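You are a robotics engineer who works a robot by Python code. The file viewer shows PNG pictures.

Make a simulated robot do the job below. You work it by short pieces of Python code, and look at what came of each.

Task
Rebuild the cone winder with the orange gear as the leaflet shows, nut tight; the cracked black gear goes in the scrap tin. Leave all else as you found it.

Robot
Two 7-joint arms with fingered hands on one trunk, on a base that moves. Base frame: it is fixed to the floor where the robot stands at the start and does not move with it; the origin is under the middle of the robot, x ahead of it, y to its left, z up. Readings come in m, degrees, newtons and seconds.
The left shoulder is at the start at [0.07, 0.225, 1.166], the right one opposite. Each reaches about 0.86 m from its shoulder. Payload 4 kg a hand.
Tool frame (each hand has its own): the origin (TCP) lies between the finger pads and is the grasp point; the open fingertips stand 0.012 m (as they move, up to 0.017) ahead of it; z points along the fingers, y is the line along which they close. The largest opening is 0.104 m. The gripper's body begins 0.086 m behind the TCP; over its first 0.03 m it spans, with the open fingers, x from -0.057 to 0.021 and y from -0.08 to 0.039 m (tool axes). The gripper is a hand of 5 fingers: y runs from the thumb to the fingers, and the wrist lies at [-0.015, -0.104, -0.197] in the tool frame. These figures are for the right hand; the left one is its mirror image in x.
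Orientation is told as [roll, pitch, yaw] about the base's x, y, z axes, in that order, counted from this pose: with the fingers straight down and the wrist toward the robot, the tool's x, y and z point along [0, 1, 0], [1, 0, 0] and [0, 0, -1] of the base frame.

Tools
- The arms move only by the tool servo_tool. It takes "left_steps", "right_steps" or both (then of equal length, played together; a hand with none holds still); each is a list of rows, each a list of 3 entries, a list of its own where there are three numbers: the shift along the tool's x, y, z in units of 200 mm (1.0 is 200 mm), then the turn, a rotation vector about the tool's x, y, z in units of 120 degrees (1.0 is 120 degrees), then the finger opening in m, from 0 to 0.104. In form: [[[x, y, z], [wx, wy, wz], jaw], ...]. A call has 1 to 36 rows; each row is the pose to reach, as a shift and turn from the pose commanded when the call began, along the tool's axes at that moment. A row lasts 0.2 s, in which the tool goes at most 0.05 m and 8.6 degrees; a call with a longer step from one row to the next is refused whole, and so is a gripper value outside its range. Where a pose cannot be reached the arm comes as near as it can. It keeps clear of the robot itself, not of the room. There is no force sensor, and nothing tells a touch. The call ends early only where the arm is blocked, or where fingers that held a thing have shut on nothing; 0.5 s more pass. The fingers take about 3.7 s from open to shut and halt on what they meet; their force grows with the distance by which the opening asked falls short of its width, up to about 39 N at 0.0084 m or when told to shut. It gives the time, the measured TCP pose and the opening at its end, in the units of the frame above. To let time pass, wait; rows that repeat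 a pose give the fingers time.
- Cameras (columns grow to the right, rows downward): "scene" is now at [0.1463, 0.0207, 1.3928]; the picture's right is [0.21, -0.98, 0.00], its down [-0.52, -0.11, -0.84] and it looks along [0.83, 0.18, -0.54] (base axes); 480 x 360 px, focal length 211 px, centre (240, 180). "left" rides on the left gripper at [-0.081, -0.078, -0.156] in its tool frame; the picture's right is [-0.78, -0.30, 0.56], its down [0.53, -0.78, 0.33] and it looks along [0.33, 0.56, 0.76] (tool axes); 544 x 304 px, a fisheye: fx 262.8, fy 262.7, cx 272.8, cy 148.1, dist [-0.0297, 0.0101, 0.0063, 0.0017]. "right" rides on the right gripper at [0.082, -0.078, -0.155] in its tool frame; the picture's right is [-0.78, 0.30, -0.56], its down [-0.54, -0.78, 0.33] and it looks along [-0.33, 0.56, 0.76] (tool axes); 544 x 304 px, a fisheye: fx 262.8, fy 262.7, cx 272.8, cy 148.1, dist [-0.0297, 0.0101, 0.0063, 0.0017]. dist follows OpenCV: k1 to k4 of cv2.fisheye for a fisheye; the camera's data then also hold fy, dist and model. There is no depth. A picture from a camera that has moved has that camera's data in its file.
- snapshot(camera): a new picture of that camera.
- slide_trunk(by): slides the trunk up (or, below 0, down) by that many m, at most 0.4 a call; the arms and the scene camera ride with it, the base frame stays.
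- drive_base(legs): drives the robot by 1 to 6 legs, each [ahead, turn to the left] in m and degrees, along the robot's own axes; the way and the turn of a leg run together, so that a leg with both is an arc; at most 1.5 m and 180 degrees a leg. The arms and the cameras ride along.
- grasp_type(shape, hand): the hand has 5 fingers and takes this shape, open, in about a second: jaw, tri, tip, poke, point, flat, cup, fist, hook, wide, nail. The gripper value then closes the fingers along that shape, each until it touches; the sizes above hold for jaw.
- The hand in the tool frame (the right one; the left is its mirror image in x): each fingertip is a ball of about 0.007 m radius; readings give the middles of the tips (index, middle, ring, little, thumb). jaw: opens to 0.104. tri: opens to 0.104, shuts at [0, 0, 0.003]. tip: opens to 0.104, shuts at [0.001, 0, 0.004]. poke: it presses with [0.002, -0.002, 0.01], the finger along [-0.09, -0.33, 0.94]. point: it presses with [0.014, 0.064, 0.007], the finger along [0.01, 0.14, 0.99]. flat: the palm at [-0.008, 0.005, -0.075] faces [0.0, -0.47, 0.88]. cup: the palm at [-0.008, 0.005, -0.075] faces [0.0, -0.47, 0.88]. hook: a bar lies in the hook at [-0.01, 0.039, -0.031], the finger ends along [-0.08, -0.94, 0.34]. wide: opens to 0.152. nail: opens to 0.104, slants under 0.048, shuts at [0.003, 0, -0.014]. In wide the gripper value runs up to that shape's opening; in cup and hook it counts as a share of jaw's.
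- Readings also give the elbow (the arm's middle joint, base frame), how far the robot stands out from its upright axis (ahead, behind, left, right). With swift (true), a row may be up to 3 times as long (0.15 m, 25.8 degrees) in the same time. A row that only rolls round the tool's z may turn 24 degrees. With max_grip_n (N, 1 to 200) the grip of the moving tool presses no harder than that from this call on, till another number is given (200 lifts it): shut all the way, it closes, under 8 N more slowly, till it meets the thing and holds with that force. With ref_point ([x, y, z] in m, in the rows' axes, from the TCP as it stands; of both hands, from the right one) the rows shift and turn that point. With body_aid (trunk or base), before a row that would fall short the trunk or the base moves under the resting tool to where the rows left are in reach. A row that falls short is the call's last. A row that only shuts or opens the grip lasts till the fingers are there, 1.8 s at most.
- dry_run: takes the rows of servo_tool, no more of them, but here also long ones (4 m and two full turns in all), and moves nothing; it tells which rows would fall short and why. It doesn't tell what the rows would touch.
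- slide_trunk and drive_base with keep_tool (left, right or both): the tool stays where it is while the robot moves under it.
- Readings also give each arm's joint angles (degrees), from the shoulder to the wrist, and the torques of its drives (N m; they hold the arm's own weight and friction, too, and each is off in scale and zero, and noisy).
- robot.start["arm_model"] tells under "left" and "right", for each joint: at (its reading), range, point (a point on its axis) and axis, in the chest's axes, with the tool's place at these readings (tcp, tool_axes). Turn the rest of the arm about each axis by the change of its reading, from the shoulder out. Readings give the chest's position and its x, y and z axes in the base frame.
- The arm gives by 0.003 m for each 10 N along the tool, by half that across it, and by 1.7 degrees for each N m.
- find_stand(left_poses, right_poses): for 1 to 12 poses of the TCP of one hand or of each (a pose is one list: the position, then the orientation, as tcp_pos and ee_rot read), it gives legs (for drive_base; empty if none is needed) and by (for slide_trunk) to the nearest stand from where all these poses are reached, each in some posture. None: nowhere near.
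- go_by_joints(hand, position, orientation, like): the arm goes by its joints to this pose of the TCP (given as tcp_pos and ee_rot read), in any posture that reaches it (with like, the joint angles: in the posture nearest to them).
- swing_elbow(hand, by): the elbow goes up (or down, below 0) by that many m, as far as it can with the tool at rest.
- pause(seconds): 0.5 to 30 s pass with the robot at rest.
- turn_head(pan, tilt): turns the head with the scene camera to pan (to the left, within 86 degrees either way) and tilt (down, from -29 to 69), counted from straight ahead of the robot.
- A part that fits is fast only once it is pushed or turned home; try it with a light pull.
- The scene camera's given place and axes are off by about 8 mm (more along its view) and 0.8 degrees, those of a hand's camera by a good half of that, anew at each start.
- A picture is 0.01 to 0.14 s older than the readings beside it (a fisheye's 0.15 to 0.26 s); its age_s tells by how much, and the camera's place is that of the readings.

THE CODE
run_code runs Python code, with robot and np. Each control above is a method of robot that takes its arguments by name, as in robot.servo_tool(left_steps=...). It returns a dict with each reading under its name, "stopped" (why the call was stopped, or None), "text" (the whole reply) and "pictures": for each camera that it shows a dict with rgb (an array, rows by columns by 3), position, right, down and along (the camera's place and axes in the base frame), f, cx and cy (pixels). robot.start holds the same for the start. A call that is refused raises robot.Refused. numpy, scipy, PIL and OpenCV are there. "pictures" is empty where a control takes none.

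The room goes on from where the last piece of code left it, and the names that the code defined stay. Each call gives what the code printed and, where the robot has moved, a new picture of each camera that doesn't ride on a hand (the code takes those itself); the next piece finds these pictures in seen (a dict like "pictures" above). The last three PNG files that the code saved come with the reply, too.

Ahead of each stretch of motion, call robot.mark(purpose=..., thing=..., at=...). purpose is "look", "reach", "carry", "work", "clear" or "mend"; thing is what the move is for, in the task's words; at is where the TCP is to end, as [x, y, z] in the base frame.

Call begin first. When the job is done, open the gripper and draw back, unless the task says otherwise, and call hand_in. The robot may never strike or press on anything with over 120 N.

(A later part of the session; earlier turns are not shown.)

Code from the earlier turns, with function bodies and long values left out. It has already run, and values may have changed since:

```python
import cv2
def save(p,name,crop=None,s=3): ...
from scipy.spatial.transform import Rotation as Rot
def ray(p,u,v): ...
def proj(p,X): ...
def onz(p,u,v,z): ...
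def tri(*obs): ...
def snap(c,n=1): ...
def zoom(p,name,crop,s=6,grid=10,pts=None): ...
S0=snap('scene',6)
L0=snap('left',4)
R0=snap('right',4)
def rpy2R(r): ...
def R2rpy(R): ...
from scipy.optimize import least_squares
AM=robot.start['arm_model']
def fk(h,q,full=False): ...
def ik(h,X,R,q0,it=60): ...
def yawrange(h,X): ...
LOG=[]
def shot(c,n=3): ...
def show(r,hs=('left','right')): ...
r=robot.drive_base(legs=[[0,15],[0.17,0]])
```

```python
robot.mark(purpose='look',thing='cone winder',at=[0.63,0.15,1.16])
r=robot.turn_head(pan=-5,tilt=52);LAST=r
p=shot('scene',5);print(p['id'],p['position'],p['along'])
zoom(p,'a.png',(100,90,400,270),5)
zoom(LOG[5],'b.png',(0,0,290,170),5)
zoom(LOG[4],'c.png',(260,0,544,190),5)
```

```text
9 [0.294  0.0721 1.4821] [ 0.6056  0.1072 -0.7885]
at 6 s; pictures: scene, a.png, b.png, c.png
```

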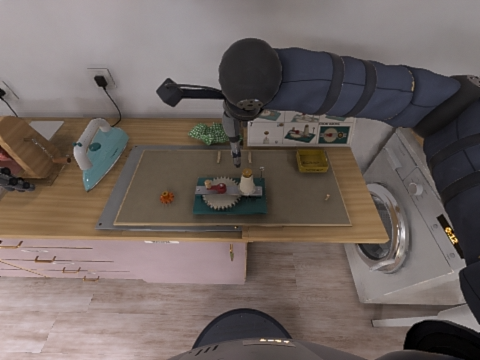

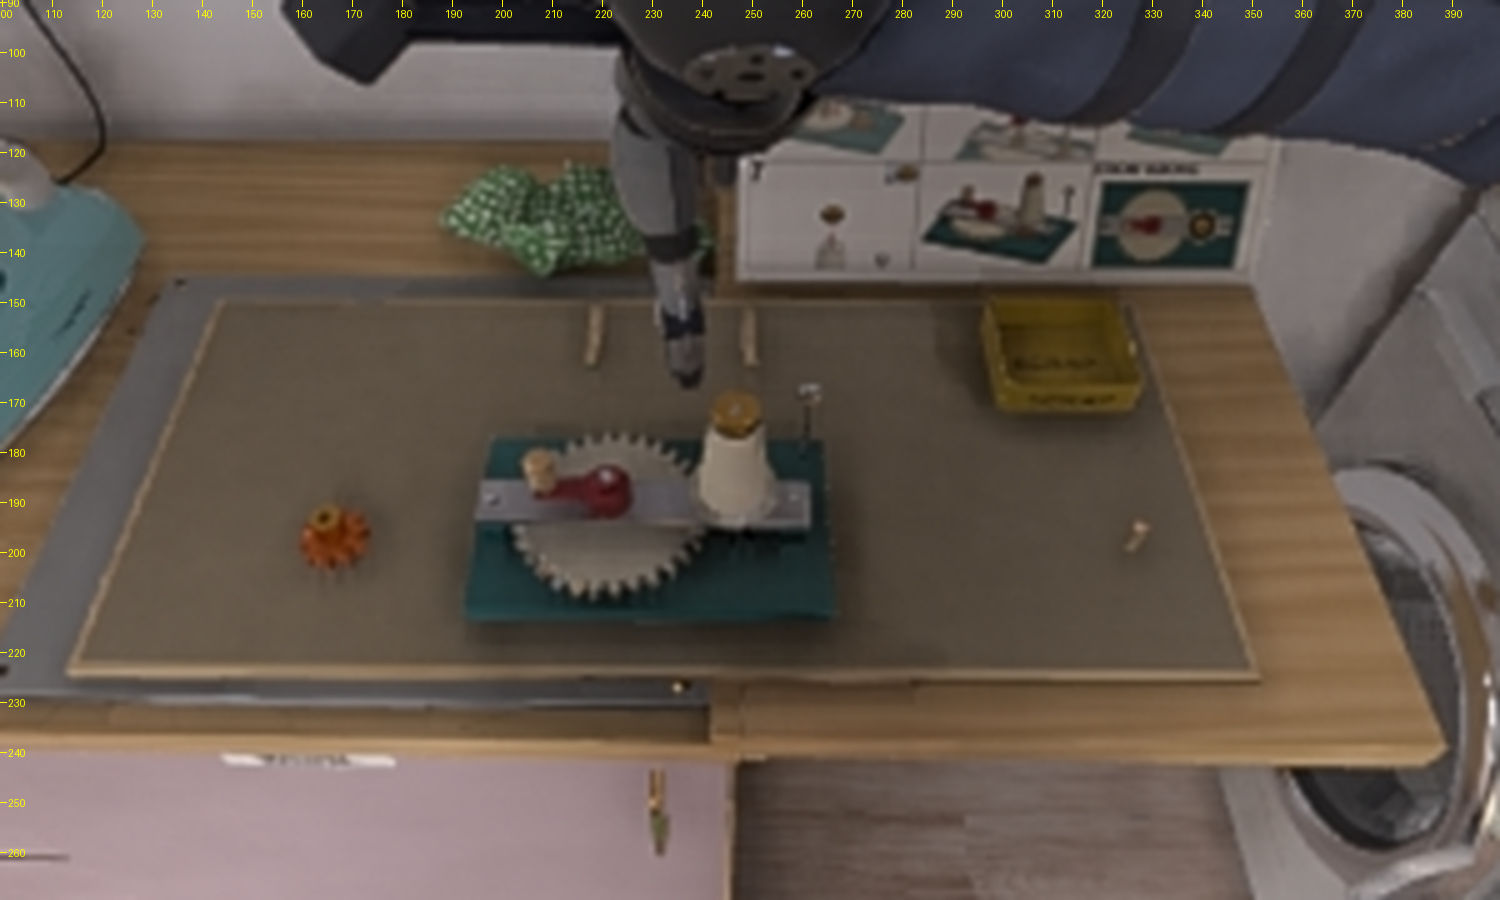

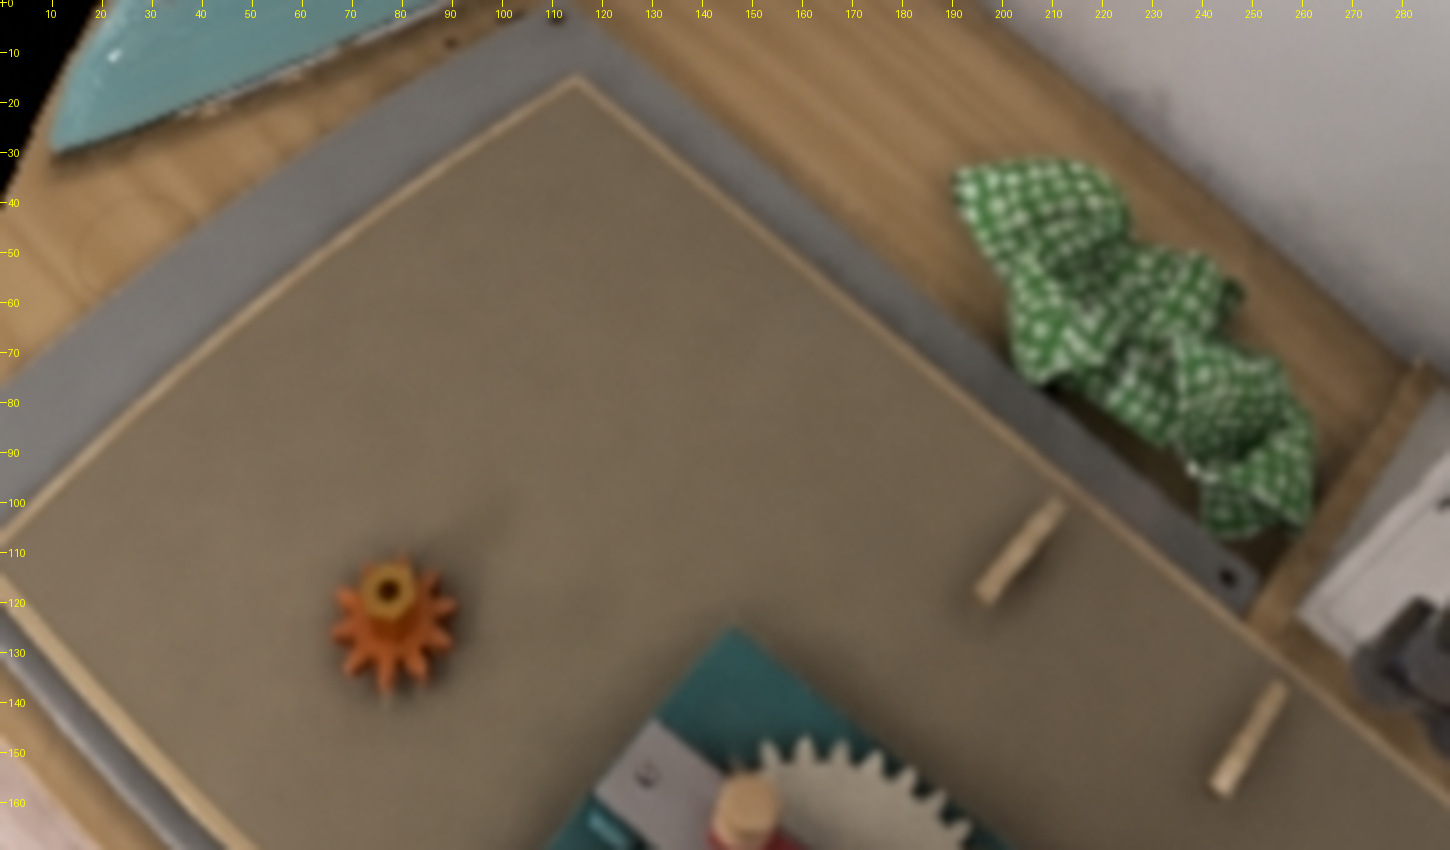

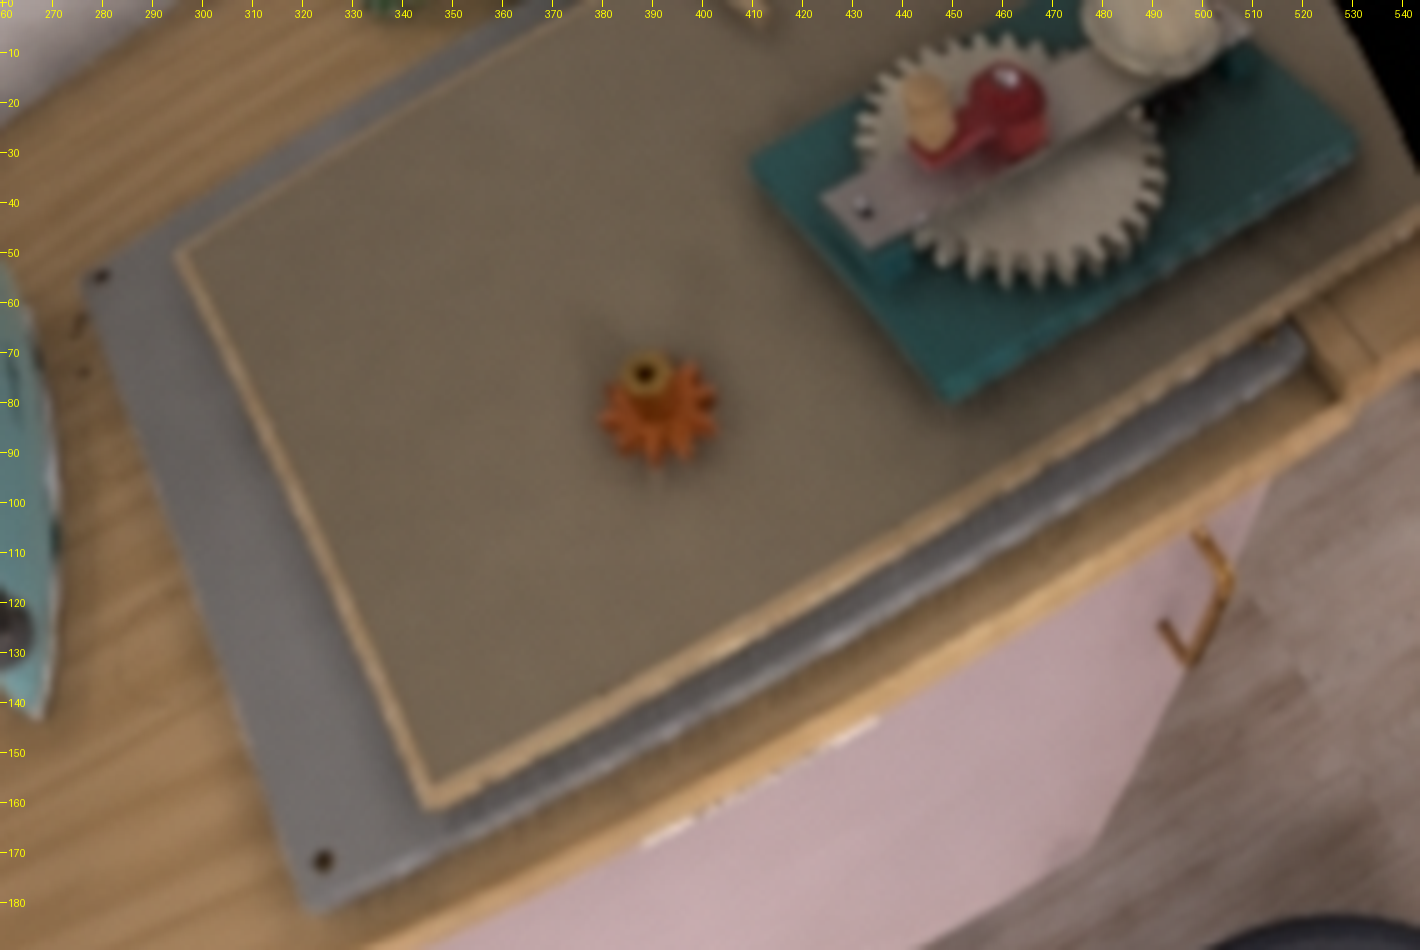

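```python
OBS={}
def ob(i,o,s,**k):
    for n,(X,Y) in k.items(): OBS[(i,n)]=(o[0]+X/s-.5,o[1]+Y/s-.5)
ob(5,(90,118),7,BL=(397,48),FL=(48,480),FR=(868,1050),BR=(1112,592),brLB=(285,178),brLF=(201,283),brRF=(957,838),brRB=(1014,733),shaft=(558,435),sp=(988,611),knob=(418,297))
ob(5,(0,0),5,org=(388,590),matBL=(577,76),scr1=(557,20),scr2=(1228,577))
ob(2,(30,20),7,BL=(541,82),FL=(271,420),FR=(1026,785),BR=(1195,411),brLB=(455,151),brLF=(388,229),brRF=(1068,578),brRB=(1116,483),shaft=(685,248),sp=(1032,220),org=(131,99),knob=(566,138))
ob(4,(370,0),7,BL=(277,226),FL=(556,545),FR=(1134,192),brLB=(376,275),brLF=(446,348),shaft=(641,105),org=(133,523))
ob(4,(260,0),5,matBL=(175,254),matFL=(426,800),scr1=(101,276),scr3=(323,861))
ob(9,(100,90),5,BL=(491,438),FL=(466,609),FR=(837,610),BR=(823,440),brLB=(481,480),brLF=(476,519),brRF=(810,525),brRB=(808,483),shaft=(607,476),sp=(736,411),org=(324,517),matBL=(219,299),matFL=(68,670),matFR=(1260,677),scr1=(180,283),knob=(538,463))
ob(6,(150,170),9,org=(153,371),BL=(452,282),FL=(376,520),FR=(1030,540),BR=(1014,299),brLB=(426,323),brLF=(411,375),brRF=(989,392),brRB=(986,338))
ob(8,(20,0),5,FL=(220,175),FR=(896,497),BR=(1026,208),brRF=(938,314),brRB=(972,246),shaft=(603,21))
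ob(7,(230,0),7,org=(220,453),BL=(384,138),FL=(657,324),brLB=(442,141),brLF=(499,178))
# fingertips: (picture, world point, pixel)
TIP=[]
FT={'right':np.array([[0.0056,0.0583,0.003],[-0.0108,0.0587,0.0036],[-0.0279,0.0597,-0.0003],[-0.043,0.0567,-0.0188],[0.0005,-0.0592,0.002]])}
FT['left']=FT['right']*[-1,1,1]
# given mounts (tool frame)
MNT={'right':(np.array([0.082,-0.078,-0.155]),None),'left':(np.array([-0.081,-0.078,-0.156]),None)}
def camR(p): 
    M=np.array([p['right'],p['down'],p['along']]).T
    U,_,V=np.linalg.svd(M);return U@V
for h in ('left','right'):
    print(robot.start['pictures'].keys())
    for i,rd in ((7 if h=='left' else 8,robot.start),(4 if h=='left' else 5,LAST)):
        Rt=rpy2R(rd[h+'_ee_rot']);print(h,Rt.T@(LOG[i]['position']-rd[h+'_tcp_pos']),(Rt.T@camR(LOG[i])).T.ravel())
for h in ('left','right'):
    for k in range(3):
        p=robot.snapshot(camera=h)['pictures'][h];Rt=rpy2R(LAST[h+'_ee_rot'])
        print(h,Rt.T@(p['position']-LAST[h+'_tcp_pos']),(Rt.T@camR(p)).T.ravel())
zoom(LOG[2],'a.png',(255,105,345,175),12)
zoom(LOG[2],'b.png',(210,240,280,300),12)
zoom(LOG[7],'c.png',(195,100,285,170),12)
```

```text
dict_keys(['scene', 'right', 'left'])
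left [-0.0803 -0.078  -0.1556] [-0.7775 -0.2948  0.5554  0.5328 -0.7779  0.333   0.3339  0.5549  0.762 ]
left [-0.0807 -0.0813 -0.1573] [-0.777  -0.2929  0.5572  0.534  -0.7754  0.337   0.3333  0.5594  0.7589]
dict_keys(['scene', 'right', 'left'])
right [ 0.0801 -0.0761 -0.1543] [-0.7763  0.2959 -0.5565 -0.5348 -0.7765  0.3331 -0.3336  0.5563  0.7611]
right [ 0.0823 -0.0815 -0.1561] [-0.7756  0.2945 -0.5583 -0.5352 -0.7758  0.3342 -0.3347  0.558   0.7593]
left [-0.0801 -0.0773 -0.1562] [-0.7762 -0.2947  0.5574  0.5351 -0.7754  0.3351  0.3335  0.5584  0.7596]
left [-0.0801 -0.0773 -0.1562] [-0.7762 -0.2947  0.5574  0.5351 -0.7754  0.3351  0.3335  0.5584  0.7596]
left [-0.0801 -0.0773 -0.1562] [-0.7762 -0.2947  0.5574  0.5351 -0.7754  0.3351  0.3335  0.5584  0.7596]
right [ 0.0829 -0.0773 -0.154 ] [-0.776   0.2968 -0.5565 -0.5358 -0.7757  0.3334 -0.3327  0.5569  0.761 ]
right [ 0.0829 -0.0773 -0.154 ] [-0.776   0.2968 -0.5565 -0.5358 -0.7757  0.3334 -0.3327  0.5569  0.761 ]
right [ 0.0829 -0.0773 -0.154 ] [-0.776   0.2968 -0.5565 -0.5358 -0.7757  0.3334 -0.3327  0.5569  0.761 ]
at 6 s; pictures: a.png, b.png, c.png
```

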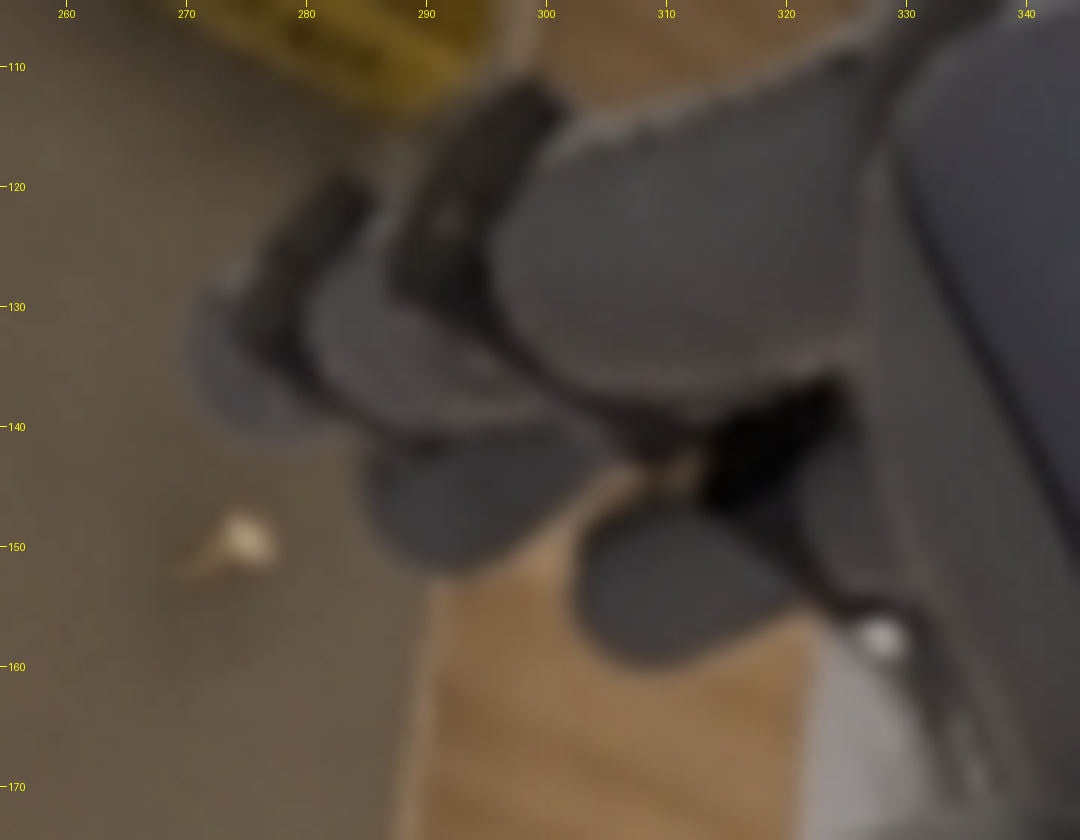

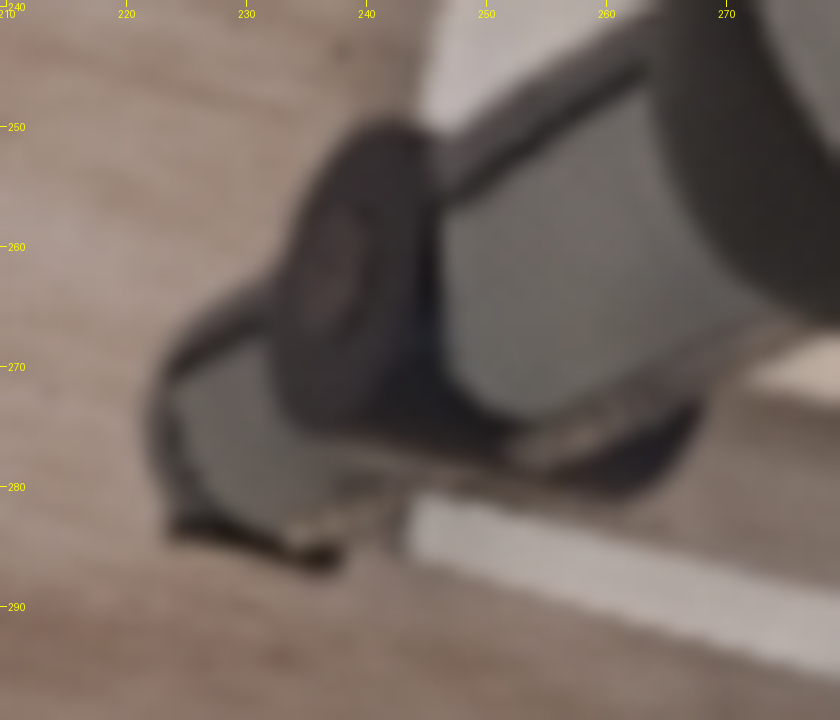

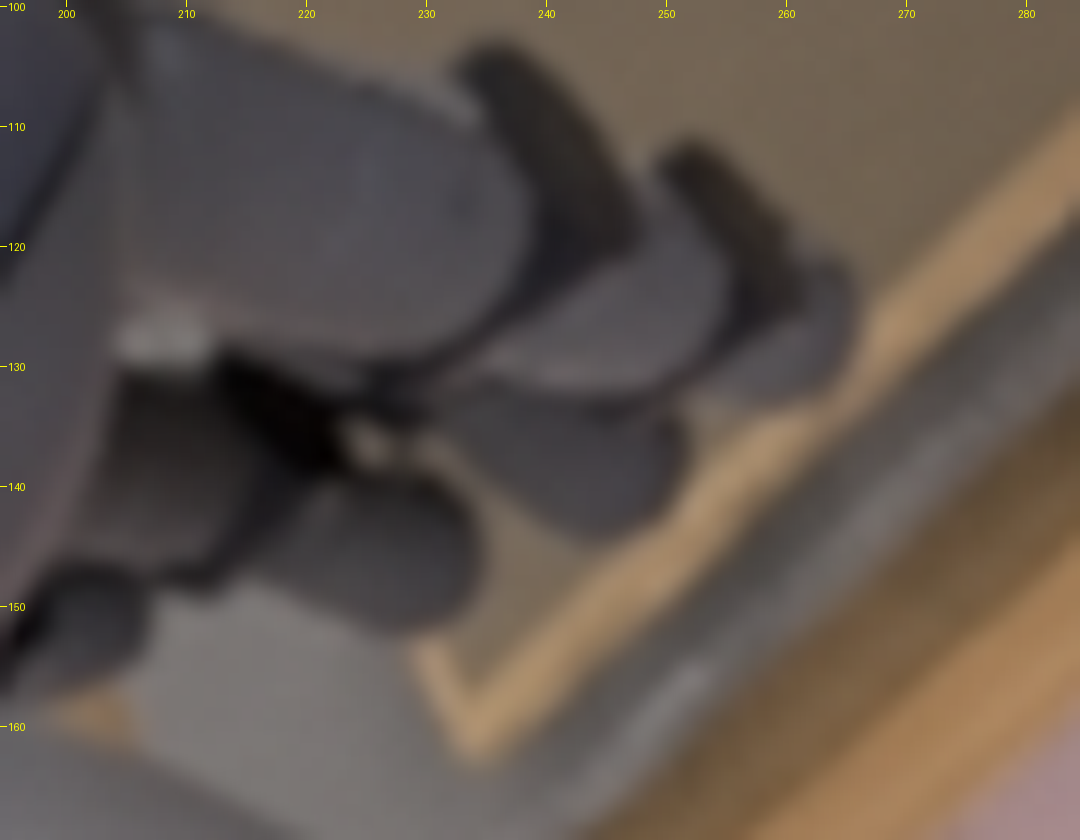

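```python
def orth(M):
    U,_,V=np.linalg.svd(M);return U@V
def rv(v): return cv2.Rodrigues(np.array(v,float))[0]
GM={'right':(np.array([0.0818,-0.078,-0.155]),orth(np.array([[-0.776,0.296,-0.557],[-0.5353,-0.776,0.3335],[-0.3336,0.557,0.7605]]).T)),
    'left':(np.array([-0.0808,-0.078,-0.156]),orth(np.array([[-0.777,-0.2955,0.5565],[0.534,-0.7763,0.334],[0.3335,0.557,0.7603]]).T)),
    'scene':(np.zeros(3),np.eye(3))}
def toolpose(p):
    if 'tool' in p: return p['tool']
    t,R=GM[p['cam']];Rt=camR(p)@R.T
    return np.array(p['position'])-Rt@t,Rt
CAL={c:np.zeros(6) for c in GM};PERT={};PTS={};PRE=np.zeros(3)
def mk(p,cal,pert,pre):
    X,Rt=toolpose(p);t,R=GM[p['cam']]
    X=X+pert[:3];Rt=rv(pert[3:])@Rt
    if p['id'] in (0,1,2,6,7,8):
        Q=rv([0,0,pre[2]]);X=Q@X+[pre[0],pre[1],0];Rt=Q@Rt
    Rc=Rt@R@rv(cal[3:]);q=dict(p)
    q.update(position=X+Rt@(t+cal[:3]),right=Rc[:,0],down=Rc[:,1],along=Rc[:,2],X=X,Rt=Rt)
    return q
def C(i):
    p=LOG[i] if isinstance(i,int) else i
    return mk(p,CAL[p['cam']],PERT.get(p['id'],np.zeros(6)),PRE)
TIPOBS=[('right',FT['right'][0],(277.3,133.7),.7),('right',FT['right'][1],(291.8,145.3),.7),('right',FT['right'][2],(309.3,153.2),.7),('right',FT['right'][4],(232.5,274.5),1.5),
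        ('left',FT['left'][0],(258.7,126.2),.7),('left',FT['left'][1],(244.7,137.6),.7),('left',FT['left'][2],(227.6,145.3),.7),('left',FT['left'][4],(302.3,267),1.5)]
def toolcam(h,cal=None):
    cal=CAL[h] if cal is None else cal
    t,R=GM[h];Rc=R@rv(cal[3:]);q=dict(LOG[2]);q.update(position=t+cal[:3],right=Rc[:,0],down=Rc[:,1],along=Rc[:,2]);return q
SAMEZ=[['BL','FL','FR','BR'],['brLB','brLF','brRF','brRB'],['matBL','matFL'],['scr1','scr2','scr3']]
def BA(verbose=True):
    global PRE
    from collections import Counter
    cnt=Counter(n for i,n in OBS);names=[n for n in cnt if cnt[n]>=2]
    ids=sorted({i for i,n in OBS if n in names});cams=['scene','left','right']
    for n in names:
        if n not in PTS: PTS[n]=tri(*[(C(i),*OBS[(i,m)]) for i,m in OBS if m==n])[0]
    by={i:[n for j,n in OBS if j==i and n in names] for i in ids}
    uv={i:np.array([OBS[(i,n)] for n in by[i]]) for i in ids};ix={i:[names.index(n) for n in by[i]] for i in ids}
    x0=np.r_[np.concatenate([CAL[c] for c in cams]),PRE,np.concatenate([PERT.get(i,np.zeros(6)) for i in ids]),np.concatenate([PTS[n] for n in names])]
    def un(x):
        return dict(zip(cams,x[:18].reshape(3,6))),x[18:21],dict(zip(ids,x[21:21+6*len(ids)].reshape(-1,6))),x[21+6*len(ids):].reshape(-1,3)
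    def f(x):
        cal,pre,pe,P=un(x);o=[]
        for i in ids:
            p=LOG[i];o.append(((proj(mk(p,cal[p['cam']],pe[i],pre),P[ix[i]])-uv[i])/0.45).ravel())
        for i in ids:
            o.append(pe[i]/(np.r_[[.0005]*3,[.0015]*3] if 'tool' in LOG[i] else np.r_[[.001]*3,[.0025]*3]))
        o.append(cal['scene']/np.r_[[.008]*3,[.014]*3])
        for c in cams[1:]: o.append(cal[c]/np.r_[[.005]*3,[.009]*3])
        o.append(pre/[.004,.004,.006])
        for h,X,u,s in TIPOBS: o.append((proj(toolcam(h,cal[h]),X)[0]-u)/s)
        for g in SAMEZ:
            z=np.array([P[names.index(n)][2] for n in g if n in names]);o.append((z-z.mean())/.0004)
        return np.concatenate(o)
    s=least_squares(f,x0,loss='soft_l1',f_scale=2,x_scale=0.002)
    cal,pre,pe,P=un(s.x);CAL.update(cal);PERT.update(pe);PRE=pre;PTS.update(zip(names,P))
    sd=np.sqrt(np.diag(np.linalg.inv(s.jac.T@s.jac)));c2,_,_,P2=un(sd)
    if verbose:
        for c in cams: print(c,(cal[c][:3]*1e3).round(1),np.degrees(cal[c][3:]).round(2),'+-',(c2[c][:3]*1e3).round(1),np.degrees(c2[c][3:]).round(2))
        print('pre',pre,'cost',s.cost,len(s.fun)-len(x0))
        for n,X,e in zip(names,P,P2): print(n,X,(e*1e3).round(1))
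    for i in ids:
        e=proj(C(i),P[ix[i]])-uv[i]
        for n,d in zip(by[i],e):
            if np.linalg.norm(d)>1.2: print('res',i,n,d.round(1))
BA()
```

```text
scene [-5.4  8.3  0.6] [ 0.08 -0.55  0.19] +- [3.6 3.9 2.7] [0.34 0.32 0.23]
left [ 2.  -2.6  5.6] [-0.15 -0.25  0.21] +- [1.3 1.1 1.4] [0.3  0.23 0.2 ]
right [-7.4  2.1 -1.3] [0.71 0.14 0.09] +- [1.2 1.3 1.4] [0.27 0.28 0.19]
pre [-0.0046 -0.0001 -0.0024] cost 31.208095515247905 124
BL [0.7209 0.3115 0.8937] [2.9 1.4 3.5]
FL [0.5834 0.2876 0.8938] [2.  1.2 3.4]
FR [0.6234 0.0582 0.8939] [2.3 2.  3.5]
BR [0.7598 0.0808 0.8937] [3.3 2.1 3.5]
brLB [0.6688 0.2991 0.9157] [2.4 1.2 3.3]
brLF [0.6373 0.2935 0.9158] [2.2 1.2 3.3]
brRF [0.6713 0.0799 0.9157] [2.5 1.9 3.3]
brRB [0.7031 0.0849 0.9158] [2.7 1.9 3.3]
shaft [0.6654 0.2116 0.9452] [2.3 1.3 3.2]
sp [0.6783 0.1312 1.0107] [2.4 1.4 3.1]
knob [0.6578 0.2508 0.9634] [2.4 1.3 3.8]
org [0.6261 0.3941 0.9096] [2.4 1.4 3.5]
matBL [0.8365 0.5838 0.8777] [5.1 3.3 5.3]
scr1 [0.8526 0.6294 0.8732] [5.7 4.1 6. ]
matFL [0.5093 0.5251 0.8777] [2.3 2.4 5.3]
at 6 s; pictures: none, as the robot has not moved
```

```python
show(LAST);print(LAST['chest position'],LAST['chest axes'],LAST['robot x, y, heading'])
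CMD={}
for h in ('left','right'):
    p=robot.snapshot(camera=h)['pictures'][h];p=dict(p);p['cam']=h
    X,R=toolpose(p);print(h,X,R2rpy(R))
    CMD[h]=[(X+np.array(LAST[h+'_tcp_pos']))/2,rpy2R([0,0,15.05]),0.104]
def rows_of(h,poses):
    X0,R0_,_=CMD[h]
    return [[(R0_.T@(np.array(X)-X0)/0.2).tolist(),(Rot.from_matrix(R0_.T@R).as_rotvec(degrees=True)/120).tolist(),float(j)] for X,R,j in poses]
def dry(h,ps):
    r=robot.dry_run(**{h+'_steps':rows_of(h,[(X,rpy2R(e),0.05) for X,e in ps])});print(r['text'])
N=[0.678,0.131,1.01]
dry('right',[(N,[0,0,y]) for y in range(15,-170,-10)])
dry('right',[(N,[0,0,y]) for y in range(15,130,10)])
```

```text
stopped: None clock 5.8
left [0.3903, 0.5049, 1.1591] [0.0, 0.1, 15.1] 0.1037 [-6.7, 57.8, 47.7, 141.5, 74.8, -107.1, 25.8]
right [0.633, 0.1525, 1.1619] [0.0, 0.0, 15.1] 0.1037 [89.6, 22.7, -75.7, 117.1, -121.8, 103.2, -93.8]
[0.165, 0.0449, 1.2854] [[0.9655, 0.2605, -0.0001], [-0.2605, 0.9655, -0.0002], [0.0, 0.0002, 1.0]] [0.1657, 0.044, 15.0]
left [0.3911 0.5059 1.1594] [ 0.0328  0.0038 15.0573]
right [0.6334 0.1539 1.1608] [ 0.0274  0.0252 15.1471]
right hand would fall short: row 19 (row 19: joint 7 at its end (1 is at the shoulder); short by 0.0 m and 118.0 degrees; another posture of the arm reaches the last pose; with body_aid the robot looks for a place from which the rows are in reach)
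right fingertips at the last pose, as now bent (base frame): [[0.623, 0.11, 1.008], [0.618, 0.126, 1.007], [0.613, 0.143, 1.011], [0.611, 0.158, 1.03], [0.734, 0.146, 1.009]]
right hand would fall short: row 8, 9, 10, 11, 12 (row 8: joint 7 at its end (1 is at the shoulder); short by 0.0 m and 8.0 degrees; another posture of the arm reaches the last pose; with body_aid the robot looks for a place from which the rows are in reach)
right fingertips at the last pose, as now bent (base frame): [[0.639, 0.175, 1.008], [0.652, 0.186, 1.007], [0.666, 0.195, 1.011], [0.68, 0.202, 1.03], [0.711, 0.083, 1.009]]
at 6 s; pictures: scene
```

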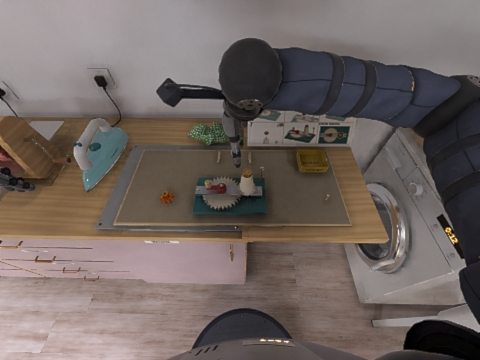

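```python
zoom(LOG[6],'a.png',(160,0,480,80),4,20)
zoom(LOG[0],'b.png',(160,0,480,110),4,20)
zoom(LOG[3],'c.png',(160,0,480,120),4,20)
```

```text
at 6 s; pictures: a.png, b.png, c.png
```

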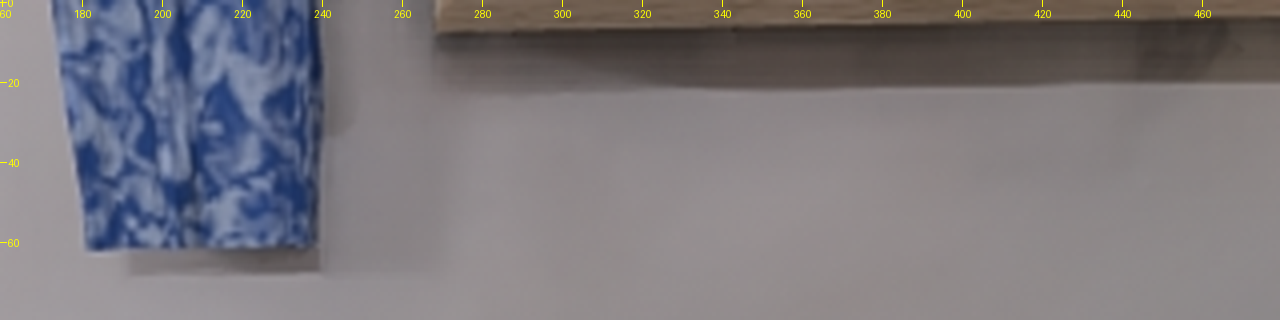

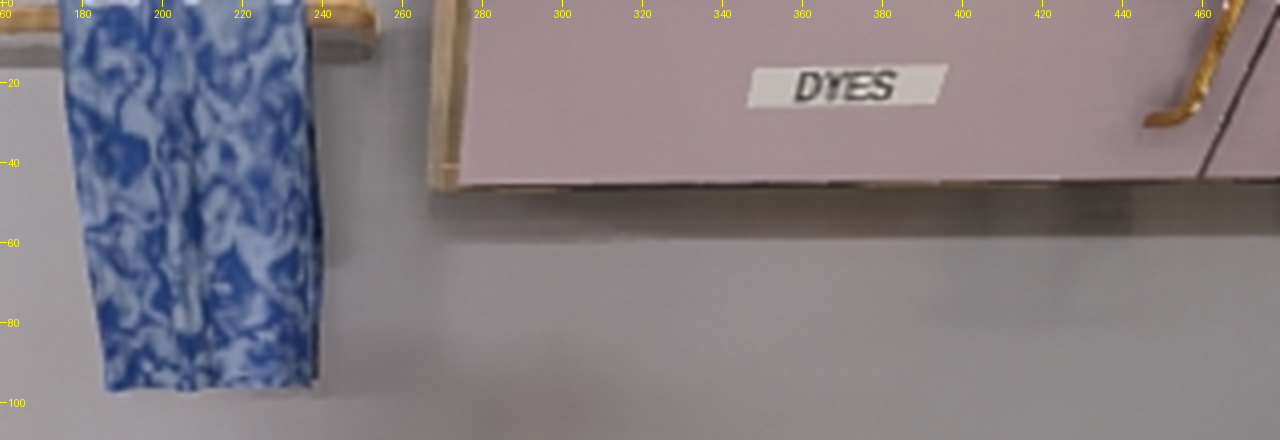

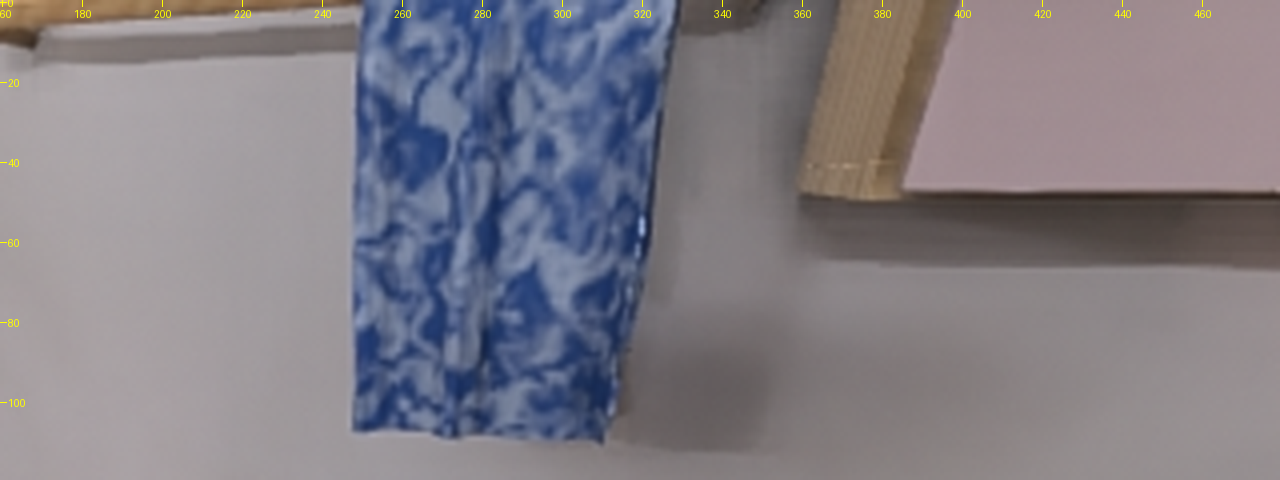

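```python
print(tri((C(0),274,45),(C(3),385,46.5)))
lBL=tri((C(5),259,122),(C(2),205,24),(C(9),247,145.5));lTR=tri((C(5),451,150),(C(2),390,25),(C(6),346.5,112.3));lTL=tri((C(5),357,26),(C(6),248.5,111.3));lBR=tri((C(2),327,99),(C(9),349.5,146),(C(8),357,81.5))
print(lBL,lTR,lTL,lBR)
LF=np.array([lTL[0],lTR[0],lBR[0],lBL[0]])
def view(h,X,e,P):
    R=rpy2R(e);return proj(toolcam(h),(np.atleast_2d(P)-np.array(X))@R).round(0).tolist()
for y in (0,-10,-20):
    print(y,view('right',[0.66,0.145,1.16],[0,0,y],LF))
P=[PTS[n] for n in ('sp','shaft','FL','BL','FR','BR','org')]
for X,e in (([0.58,0.42,1.06],[0,0,-60]),([0.58,0.42,1.06],[0,0,-80]),([0.60,0.40,1.04],[0,0,-80])):
    print(view('left',X,e,P))
dry('left',[(np.array([0.39,0.505,1.16])*(1-t)+t*np.array([0.58,0.42,1.06]),[0,0,15-95*t]) for t in np.linspace(0.1,1,10)])
print('peg',tri((C(2),275,149.3),(C(9),327.5,195),(C(5),309,284)))
```

```text
(array([0.8282, 0.0797, 1.5069]), [0.0013, 0.0013])
(array([0.938 , 0.1669, 0.8706]), [0.0004, 0.0023, 0.0027]) (array([ 1.147 , -0.2286,  1.1407]), [0.0007, 0.0018, 0.0014]) (array([1.0504, 0.1884, 1.1501]), [0.0009, 0.0009]) (array([ 1.0044, -0.2512,  0.8704]), [0.0029, 0.0013, 0.0042])
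0 [[311.0, -12.0], [429.0, 99.0], [356.0, 177.0], [224.0, 106.0]]
-10 [[280.0, -33.0], [409.0, 64.0], [344.0, 148.0], [205.0, 96.0]]
-20 [[245.0, -51.0], [386.0, 31.0], [329.0, 120.0], [184.0, 89.0]]
[[263.0, 9.0], [287.0, 68.0], [349.0, 119.0], [268.0, 144.0], [327.0, 16.0], [268.0, 43.0], [311.0, 193.0]]
[[214.0, 50.0], [249.0, 99.0], [320.0, 129.0], [249.0, 177.0], [273.0, 46.0], [224.0, 86.0], [306.0, 206.0]]
[[214.0, 43.0], [252.0, 97.0], [331.0, 129.0], [252.0, 181.0], [277.0, 41.0], [225.0, 83.0], [316.0, 214.0]]
every row is in reach
left fingertips at the last pose, as now bent (base frame): [[0.585, 0.361, 1.058], [0.602, 0.363, 1.057], [0.619, 0.365, 1.061], [0.633, 0.37, 1.08], [0.57, 0.477, 1.059]]
peg (array([ 0.7133, -0.1308,  0.9006]), [0.0007, 0.0021, 0.0019])
at 6 s; pictures: scene
```

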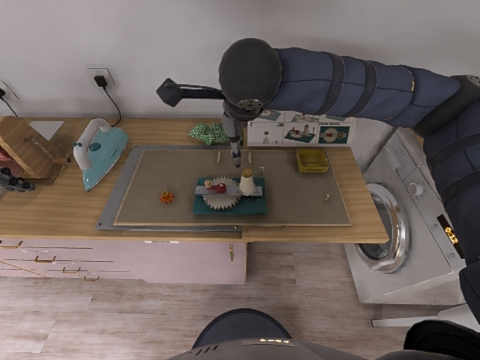

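```python
from scipy.spatial.transform import Slerp
HIST={'left':[],'right':[]}
def plan(h,wps,v=0.04,w=8.0,n=None,ease=True):
    # wps: list of (pos, rpy or R, jaw); one flowing path through them
    P=[np.array(CMD[h][0])];Rs=[CMD[h][1]];J=[CMD[h][2]]
    for X,e,j in wps:
        P.append(P[-1] if X is None else np.array(X,float))
        Rs.append(Rs[-1] if e is None else (np.array(e) if np.ndim(e)==2 else rpy2R([0,0,e] if np.ndim(e)==0 else e)))
        J.append(J[-1] if j is None else j)
    d=[max(np.linalg.norm(P[i+1]-P[i])/v,np.degrees(Rot.from_matrix(Rs[i].T@Rs[i+1]).magnitude())/w,1e-3) for i in range(len(wps))]
    s=np.r_[0,np.cumsum(d)];N=max(1,int(np.ceil(s[-1]-1e-6)))
    if ease and N>=3: N+=1
    if n: N=max(N,n)
    wt=np.ones(N)
    if ease and N>=4: wt[0]=wt[-1]=.5
    u=np.minimum(np.cumsum(wt)/wt.sum()*s[-1],s[-1]);sl=Slerp(s,Rot.from_matrix(np.array(Rs)));P=np.array(P)
    return [(np.array([np.interp(t,s,P[:,k]) for k in range(3)]),sl(t).as_matrix(),J[min(len(wps),max(1,int(np.searchsorted(s,t-1e-9))))]) for t in u]
def play(paths,quiet=False,**kw):
    global LAST
    n=len(next(iter(paths.values())))
    for a in range(0,n,36):
        r=robot.servo_tool(**{h+'_steps':rows_of(h,p[a:a+36]) for h,p in paths.items()},**kw);LAST=r
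        for h,p in paths.items(): CMD[h]=list(p[a:a+36][-1])
        if r['stopped']: print('STOPPED',r['stopped']);print(r['text']);break
    for h in paths:
        e=np.array(r[h+'_tcp_pos'])-CMD[h][0];er=Rot.from_matrix(rpy2R(r[h+'_ee_rot'])@CMD[h][1].T).as_rotvec(degrees=True)
        HIST[h].append((CMD[h][0].copy(),CMD[h][1].copy(),{k:v for k,v in r.items() if k not in('pictures','text')}))
        if not quiet: print(h,'t',r['clock'],'cmd',CMD[h][0],R2rpy(CMD[h][1]).round(1),'err mm',(e*1e3).round(1),'deg',er.round(2),'w',r[h+'_width'],'\n   q',r[h+'_joint angles'],'tau',r[h+'_joint torques'],'chest z',r['chest position'][2])
    return r
def go(left=None,right=None,v=0.04,w=8.0,**kw):
    W={h:x for h,x in (('left',left),('right',right)) if x}
    n=max(len(plan(h,x,v,w)) for h,x in W.items())
    return play({h:plan(h,x,v,w,n) for h,x in W.items()},**kw)
def hshot(h,n=3):
    p=shot(h,n);p['rd']={k:v for k,v in LAST.items() if k not in('pictures','text')};p['cmd']=(CMD[h][0].copy(),CMD[h][1].copy())
    X,R=toolpose(p);print('pic',p['id'],h,'cam-derived minus cmd',((X-CMD[h][0])*1e3).round(1),Rot.from_matrix(R@CMD[h][1].T).as_rotvec(degrees=True).round(2))
    return p
robot.mark(purpose='reach',thing='nut',at=[0.678,0.131,1.0])
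r=robot.grasp_type(shape='tri',hand='right');show(r);print(r['right_fingertips'])
r=go(right=[([0.66,0.145,1.15],-18,0.104)],left=[([0.48,0.46,1.13],-25,None)])
print(r['text'])
p=hshot('right',5);q=hshot('left')
zoom(p,'a.png',(170,0,410,140),6);save(p,'b.png',None,2);save(q,'c.png',None,2)
```

```text
stopped: None clock 6.7
left [0.3903, 0.5049, 1.1591] [0.0, 0.1, 15.1] 0.1037 [-6.7, 57.8, 47.7, 141.5, 74.8, -107.1, 25.8]
right [0.633, 0.1524, 1.1619] [0.0, 0.0, 15.1] 0.1022 [89.6, 22.7, -75.7, 117.1, -121.8, 103.2, -93.7]
[[0.0079, 0.0569, 0.0031], [-0.0092, 0.0595, 0.0035], [-0.0248, -0.007, -0.0516], [-0.0359, -0.0095, -0.0542], [0.0008, -0.0591, 0.0018]]
left t 8.5 cmd [0.48 0.46 1.13] [  0.   0. -25.] err mm [ 2.9 -0.7  1.7] deg [ 0.27  0.1  -0.  ] w 0.1037 
   q [8.2, 73.6, 10.6, 126.2, 90.2, -78.1, -4.5] tau [7.05, 11.03, 6.22, 0.79, -0.1, 0.85, 0.02] chest z 1.2853
right t 8.5 cmd [0.66  0.145 1.15 ] [  0.   0. -18.] err mm [-1.2  0.1  0.7] deg [ 0.29 -0.09 -0.1 ] w 0.1022 
   q [107.2, 15.8, -97.2, 106.2, -106.5, 102.6, -60.0] tau [21.55, -0.44, 4.05, -2.65, -1.23, 0.72, 0.05] chest z 1.2853
clock: 8.5
left_tcp_pos: [0.4829, 0.4593, 1.1317]
left_ee_rot: [0.2, 0.2, -25.0]
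left_width: 0.1037
left_shape: jaw
left_fingertips: [[-0.0056, 0.058, 0.0032], [0.0105, 0.0589, 0.0036], [0.0279, 0.0603, -0.0002], [0.0432, 0.0562, -0.019], [-0.0004, -0.0588, 0.0023]]
left_joint angles: [8.2, 73.6, 10.6, 126.2, 90.2, -78.1, -4.5]
left_joint torques: [7.05, 11.03, 6.22, 0.79, -0.1, 0.85, 0.02]
left_elbow: [0.1215, 0.5955, 1.1981]
right_tcp_pos: [0.6588, 0.1451, 1.1507]
right_ee_rot: [0.3, 0.0, -18.1]
right_width: 0.1022
right_shape: tri
right_fingertips: [[0.0079, 0.0569, 0.0031], [-0.0092, 0.0595, 0.0035], [-0.0243, -0.0065, -0.0547], [-0.0363, -0.0078, -0.0621], [-0.0002, -0.0599, 0.0012]]
right_joint angles: [107.2, 15.8, -97.2, 106.2, -106.5, 102.6, -60.0]
right_joint torques: [21.55, -0.44, 4.05, -2.65, -1.23, 0.72, 0.05]
right_elbow: [0.611, -0.1436, 1.3772]
left joints allow a turn about the tool's z of: [180.0, -80.0]
right joints allow a turn about the tool's z of: [270.0, -90.0]
trunk travel left (down, up): [-0.781, 0.159]
robot x, y, heading: [0.1657, 0.044, 15.0]
stands out: [0.567, 0.27, 0.619, 0.353]
chest position: [0.1651, 0.045, 1.2853]
chest axes: [[0.9655, 0.2605, -0.0001], [-0.2605, 0.9655, -0.0002], [0.0001, 0.0002, 1.0]]
head pan, tilt: [-5.1, 52.1]
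pic 10 right cam-derived minus cmd [-0.4  0.8  0.5] [ 0.2   0.08 -0.13]
pic 11 left cam-derived minus cmd [1.3 0.  0.2] [ 0.37  0.19 -0.06]
at 9 s; pictures: scene, a.png, b.png, c.png
```

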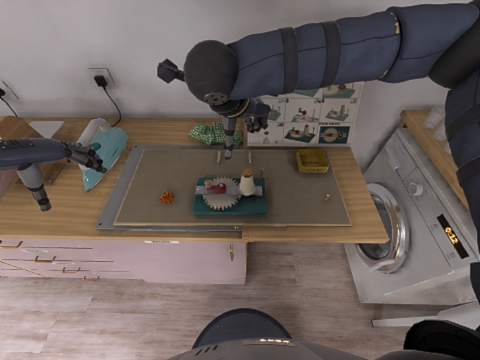

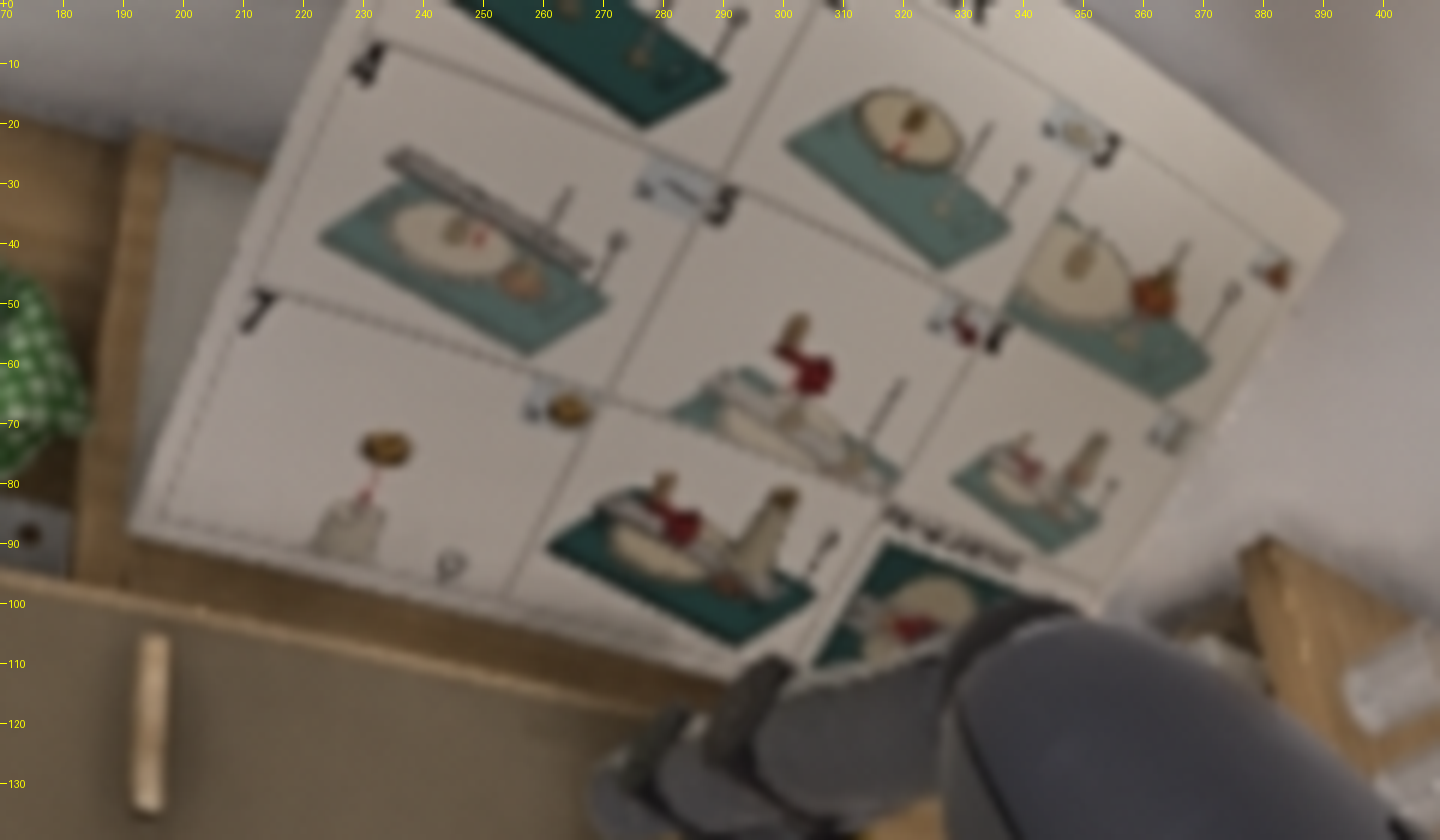

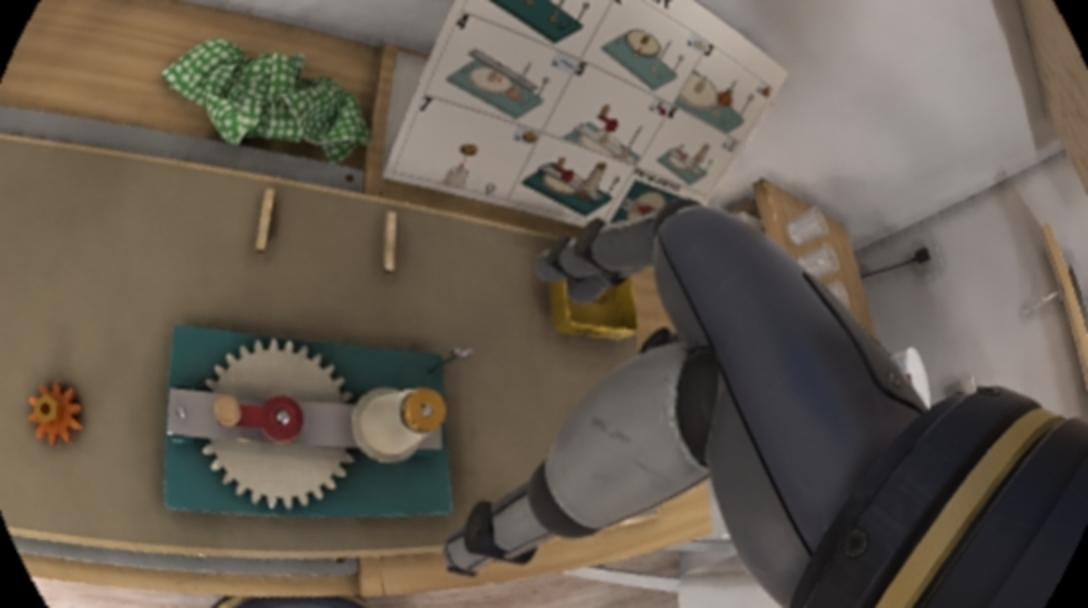

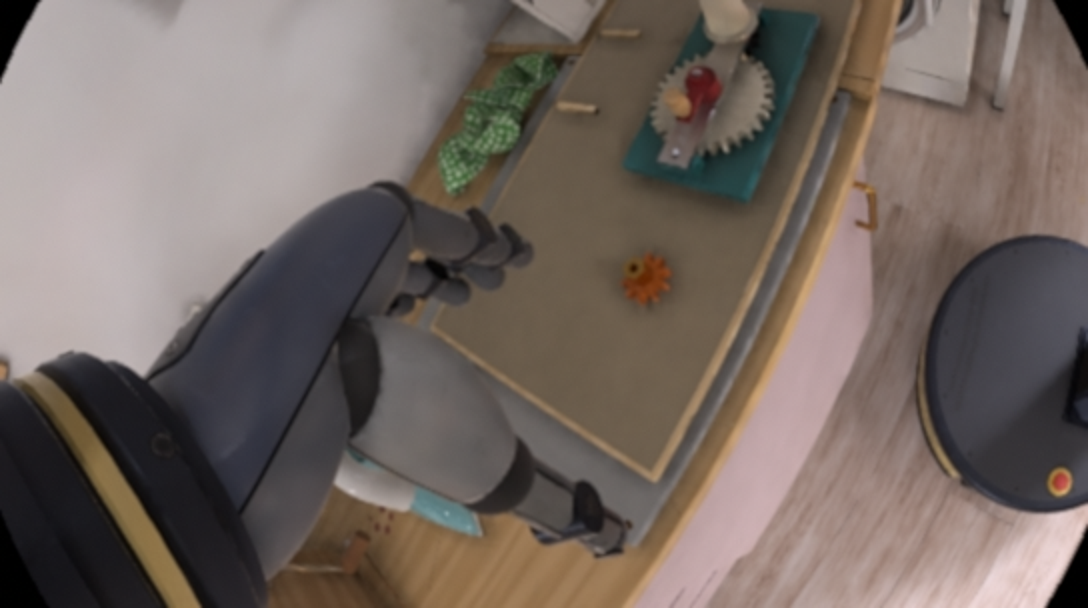

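```python
r=go(right=[([0.672,0.135,1.10],-65,0.075)],left=[([0.57,0.42,1.07],-70,None)])
p1=hshot('right');q=hshot('left');print(r['right_fingertips'])
r=go(right=[([0.678,0.131,1.045],-108,0.05)])
p2=hshot('right');print(r['right_fingertips'],r['right_elbow'])
save(p1,'a.png',None,2);save(q,'b.png',None,2);save(p2,'c.png',None,2)
```

```text
left t 10.4 cmd [0.57 0.42 1.07] [  0.   0. -70.] err mm [ 0.9 -1.4  0.7] deg [-0.09 -0.03  0.  ] w 0.1037 
   q [43.2, 49.5, -25.6, 99.1, 94.0, -94.5, -50.0] tau [14.55, 6.09, 6.04, 2.67, 0.62, 0.49, 0.02] chest z 1.2854
right t 10.4 cmd [0.672 0.135 1.1  ] [  0.   0. -65.] err mm [-0.9 -0.5  0.7] deg [0.14 0.18 0.2 ] w 0.075 
   q [109.9, 3.3, -112.8, 85.9, -82.7, 104.9, -24.7] tau [23.46, 0.68, 3.34, -2.87, -0.85, 0.97, 0.02] chest z 1.2854
pic 12 right cam-derived minus cmd [-0.7  0.4  1.6] [0.12 0.18 0.07]
pic 13 left cam-derived minus cmd [-2.4 -1.7  0.5] [ 0.05  0.15 -0.02]
[[0.0086, 0.0445, 0.0045], [-0.0088, 0.0443, 0.0034], [-0.0243, -0.0065, -0.0547], [-0.0369, -0.0082, -0.0617], [0.0001, -0.0448, 0.0035]]
right t 12.3 cmd [0.678 0.131 1.045] [   0.    0. -108.] err mm [0.9 0.  0.7] deg [-0.06  0.13  0.3 ] w 0.0489 
   q [98.9, -0.5, -114.2, 64.4, -68.8, 109.6, 2.9] tau [25.23, 0.42, 2.68, -2.83, -0.31, 0.98, 0.08] chest z 1.2854
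pic 14 right cam-derived minus cmd [ 1.2 -2.7  0.4] [-0.1   0.1   0.17]
[[0.0087, 0.0313, 0.0035], [-0.0084, 0.0316, 0.0043], [-0.0243, -0.0065, -0.0547], [-0.0354, -0.0084, -0.0621], [-0.0015, -0.0326, 0.0032]] [0.603, -0.0506, 1.3299]
at 12 s; pictures: scene, a.png, b.png, c.png
```

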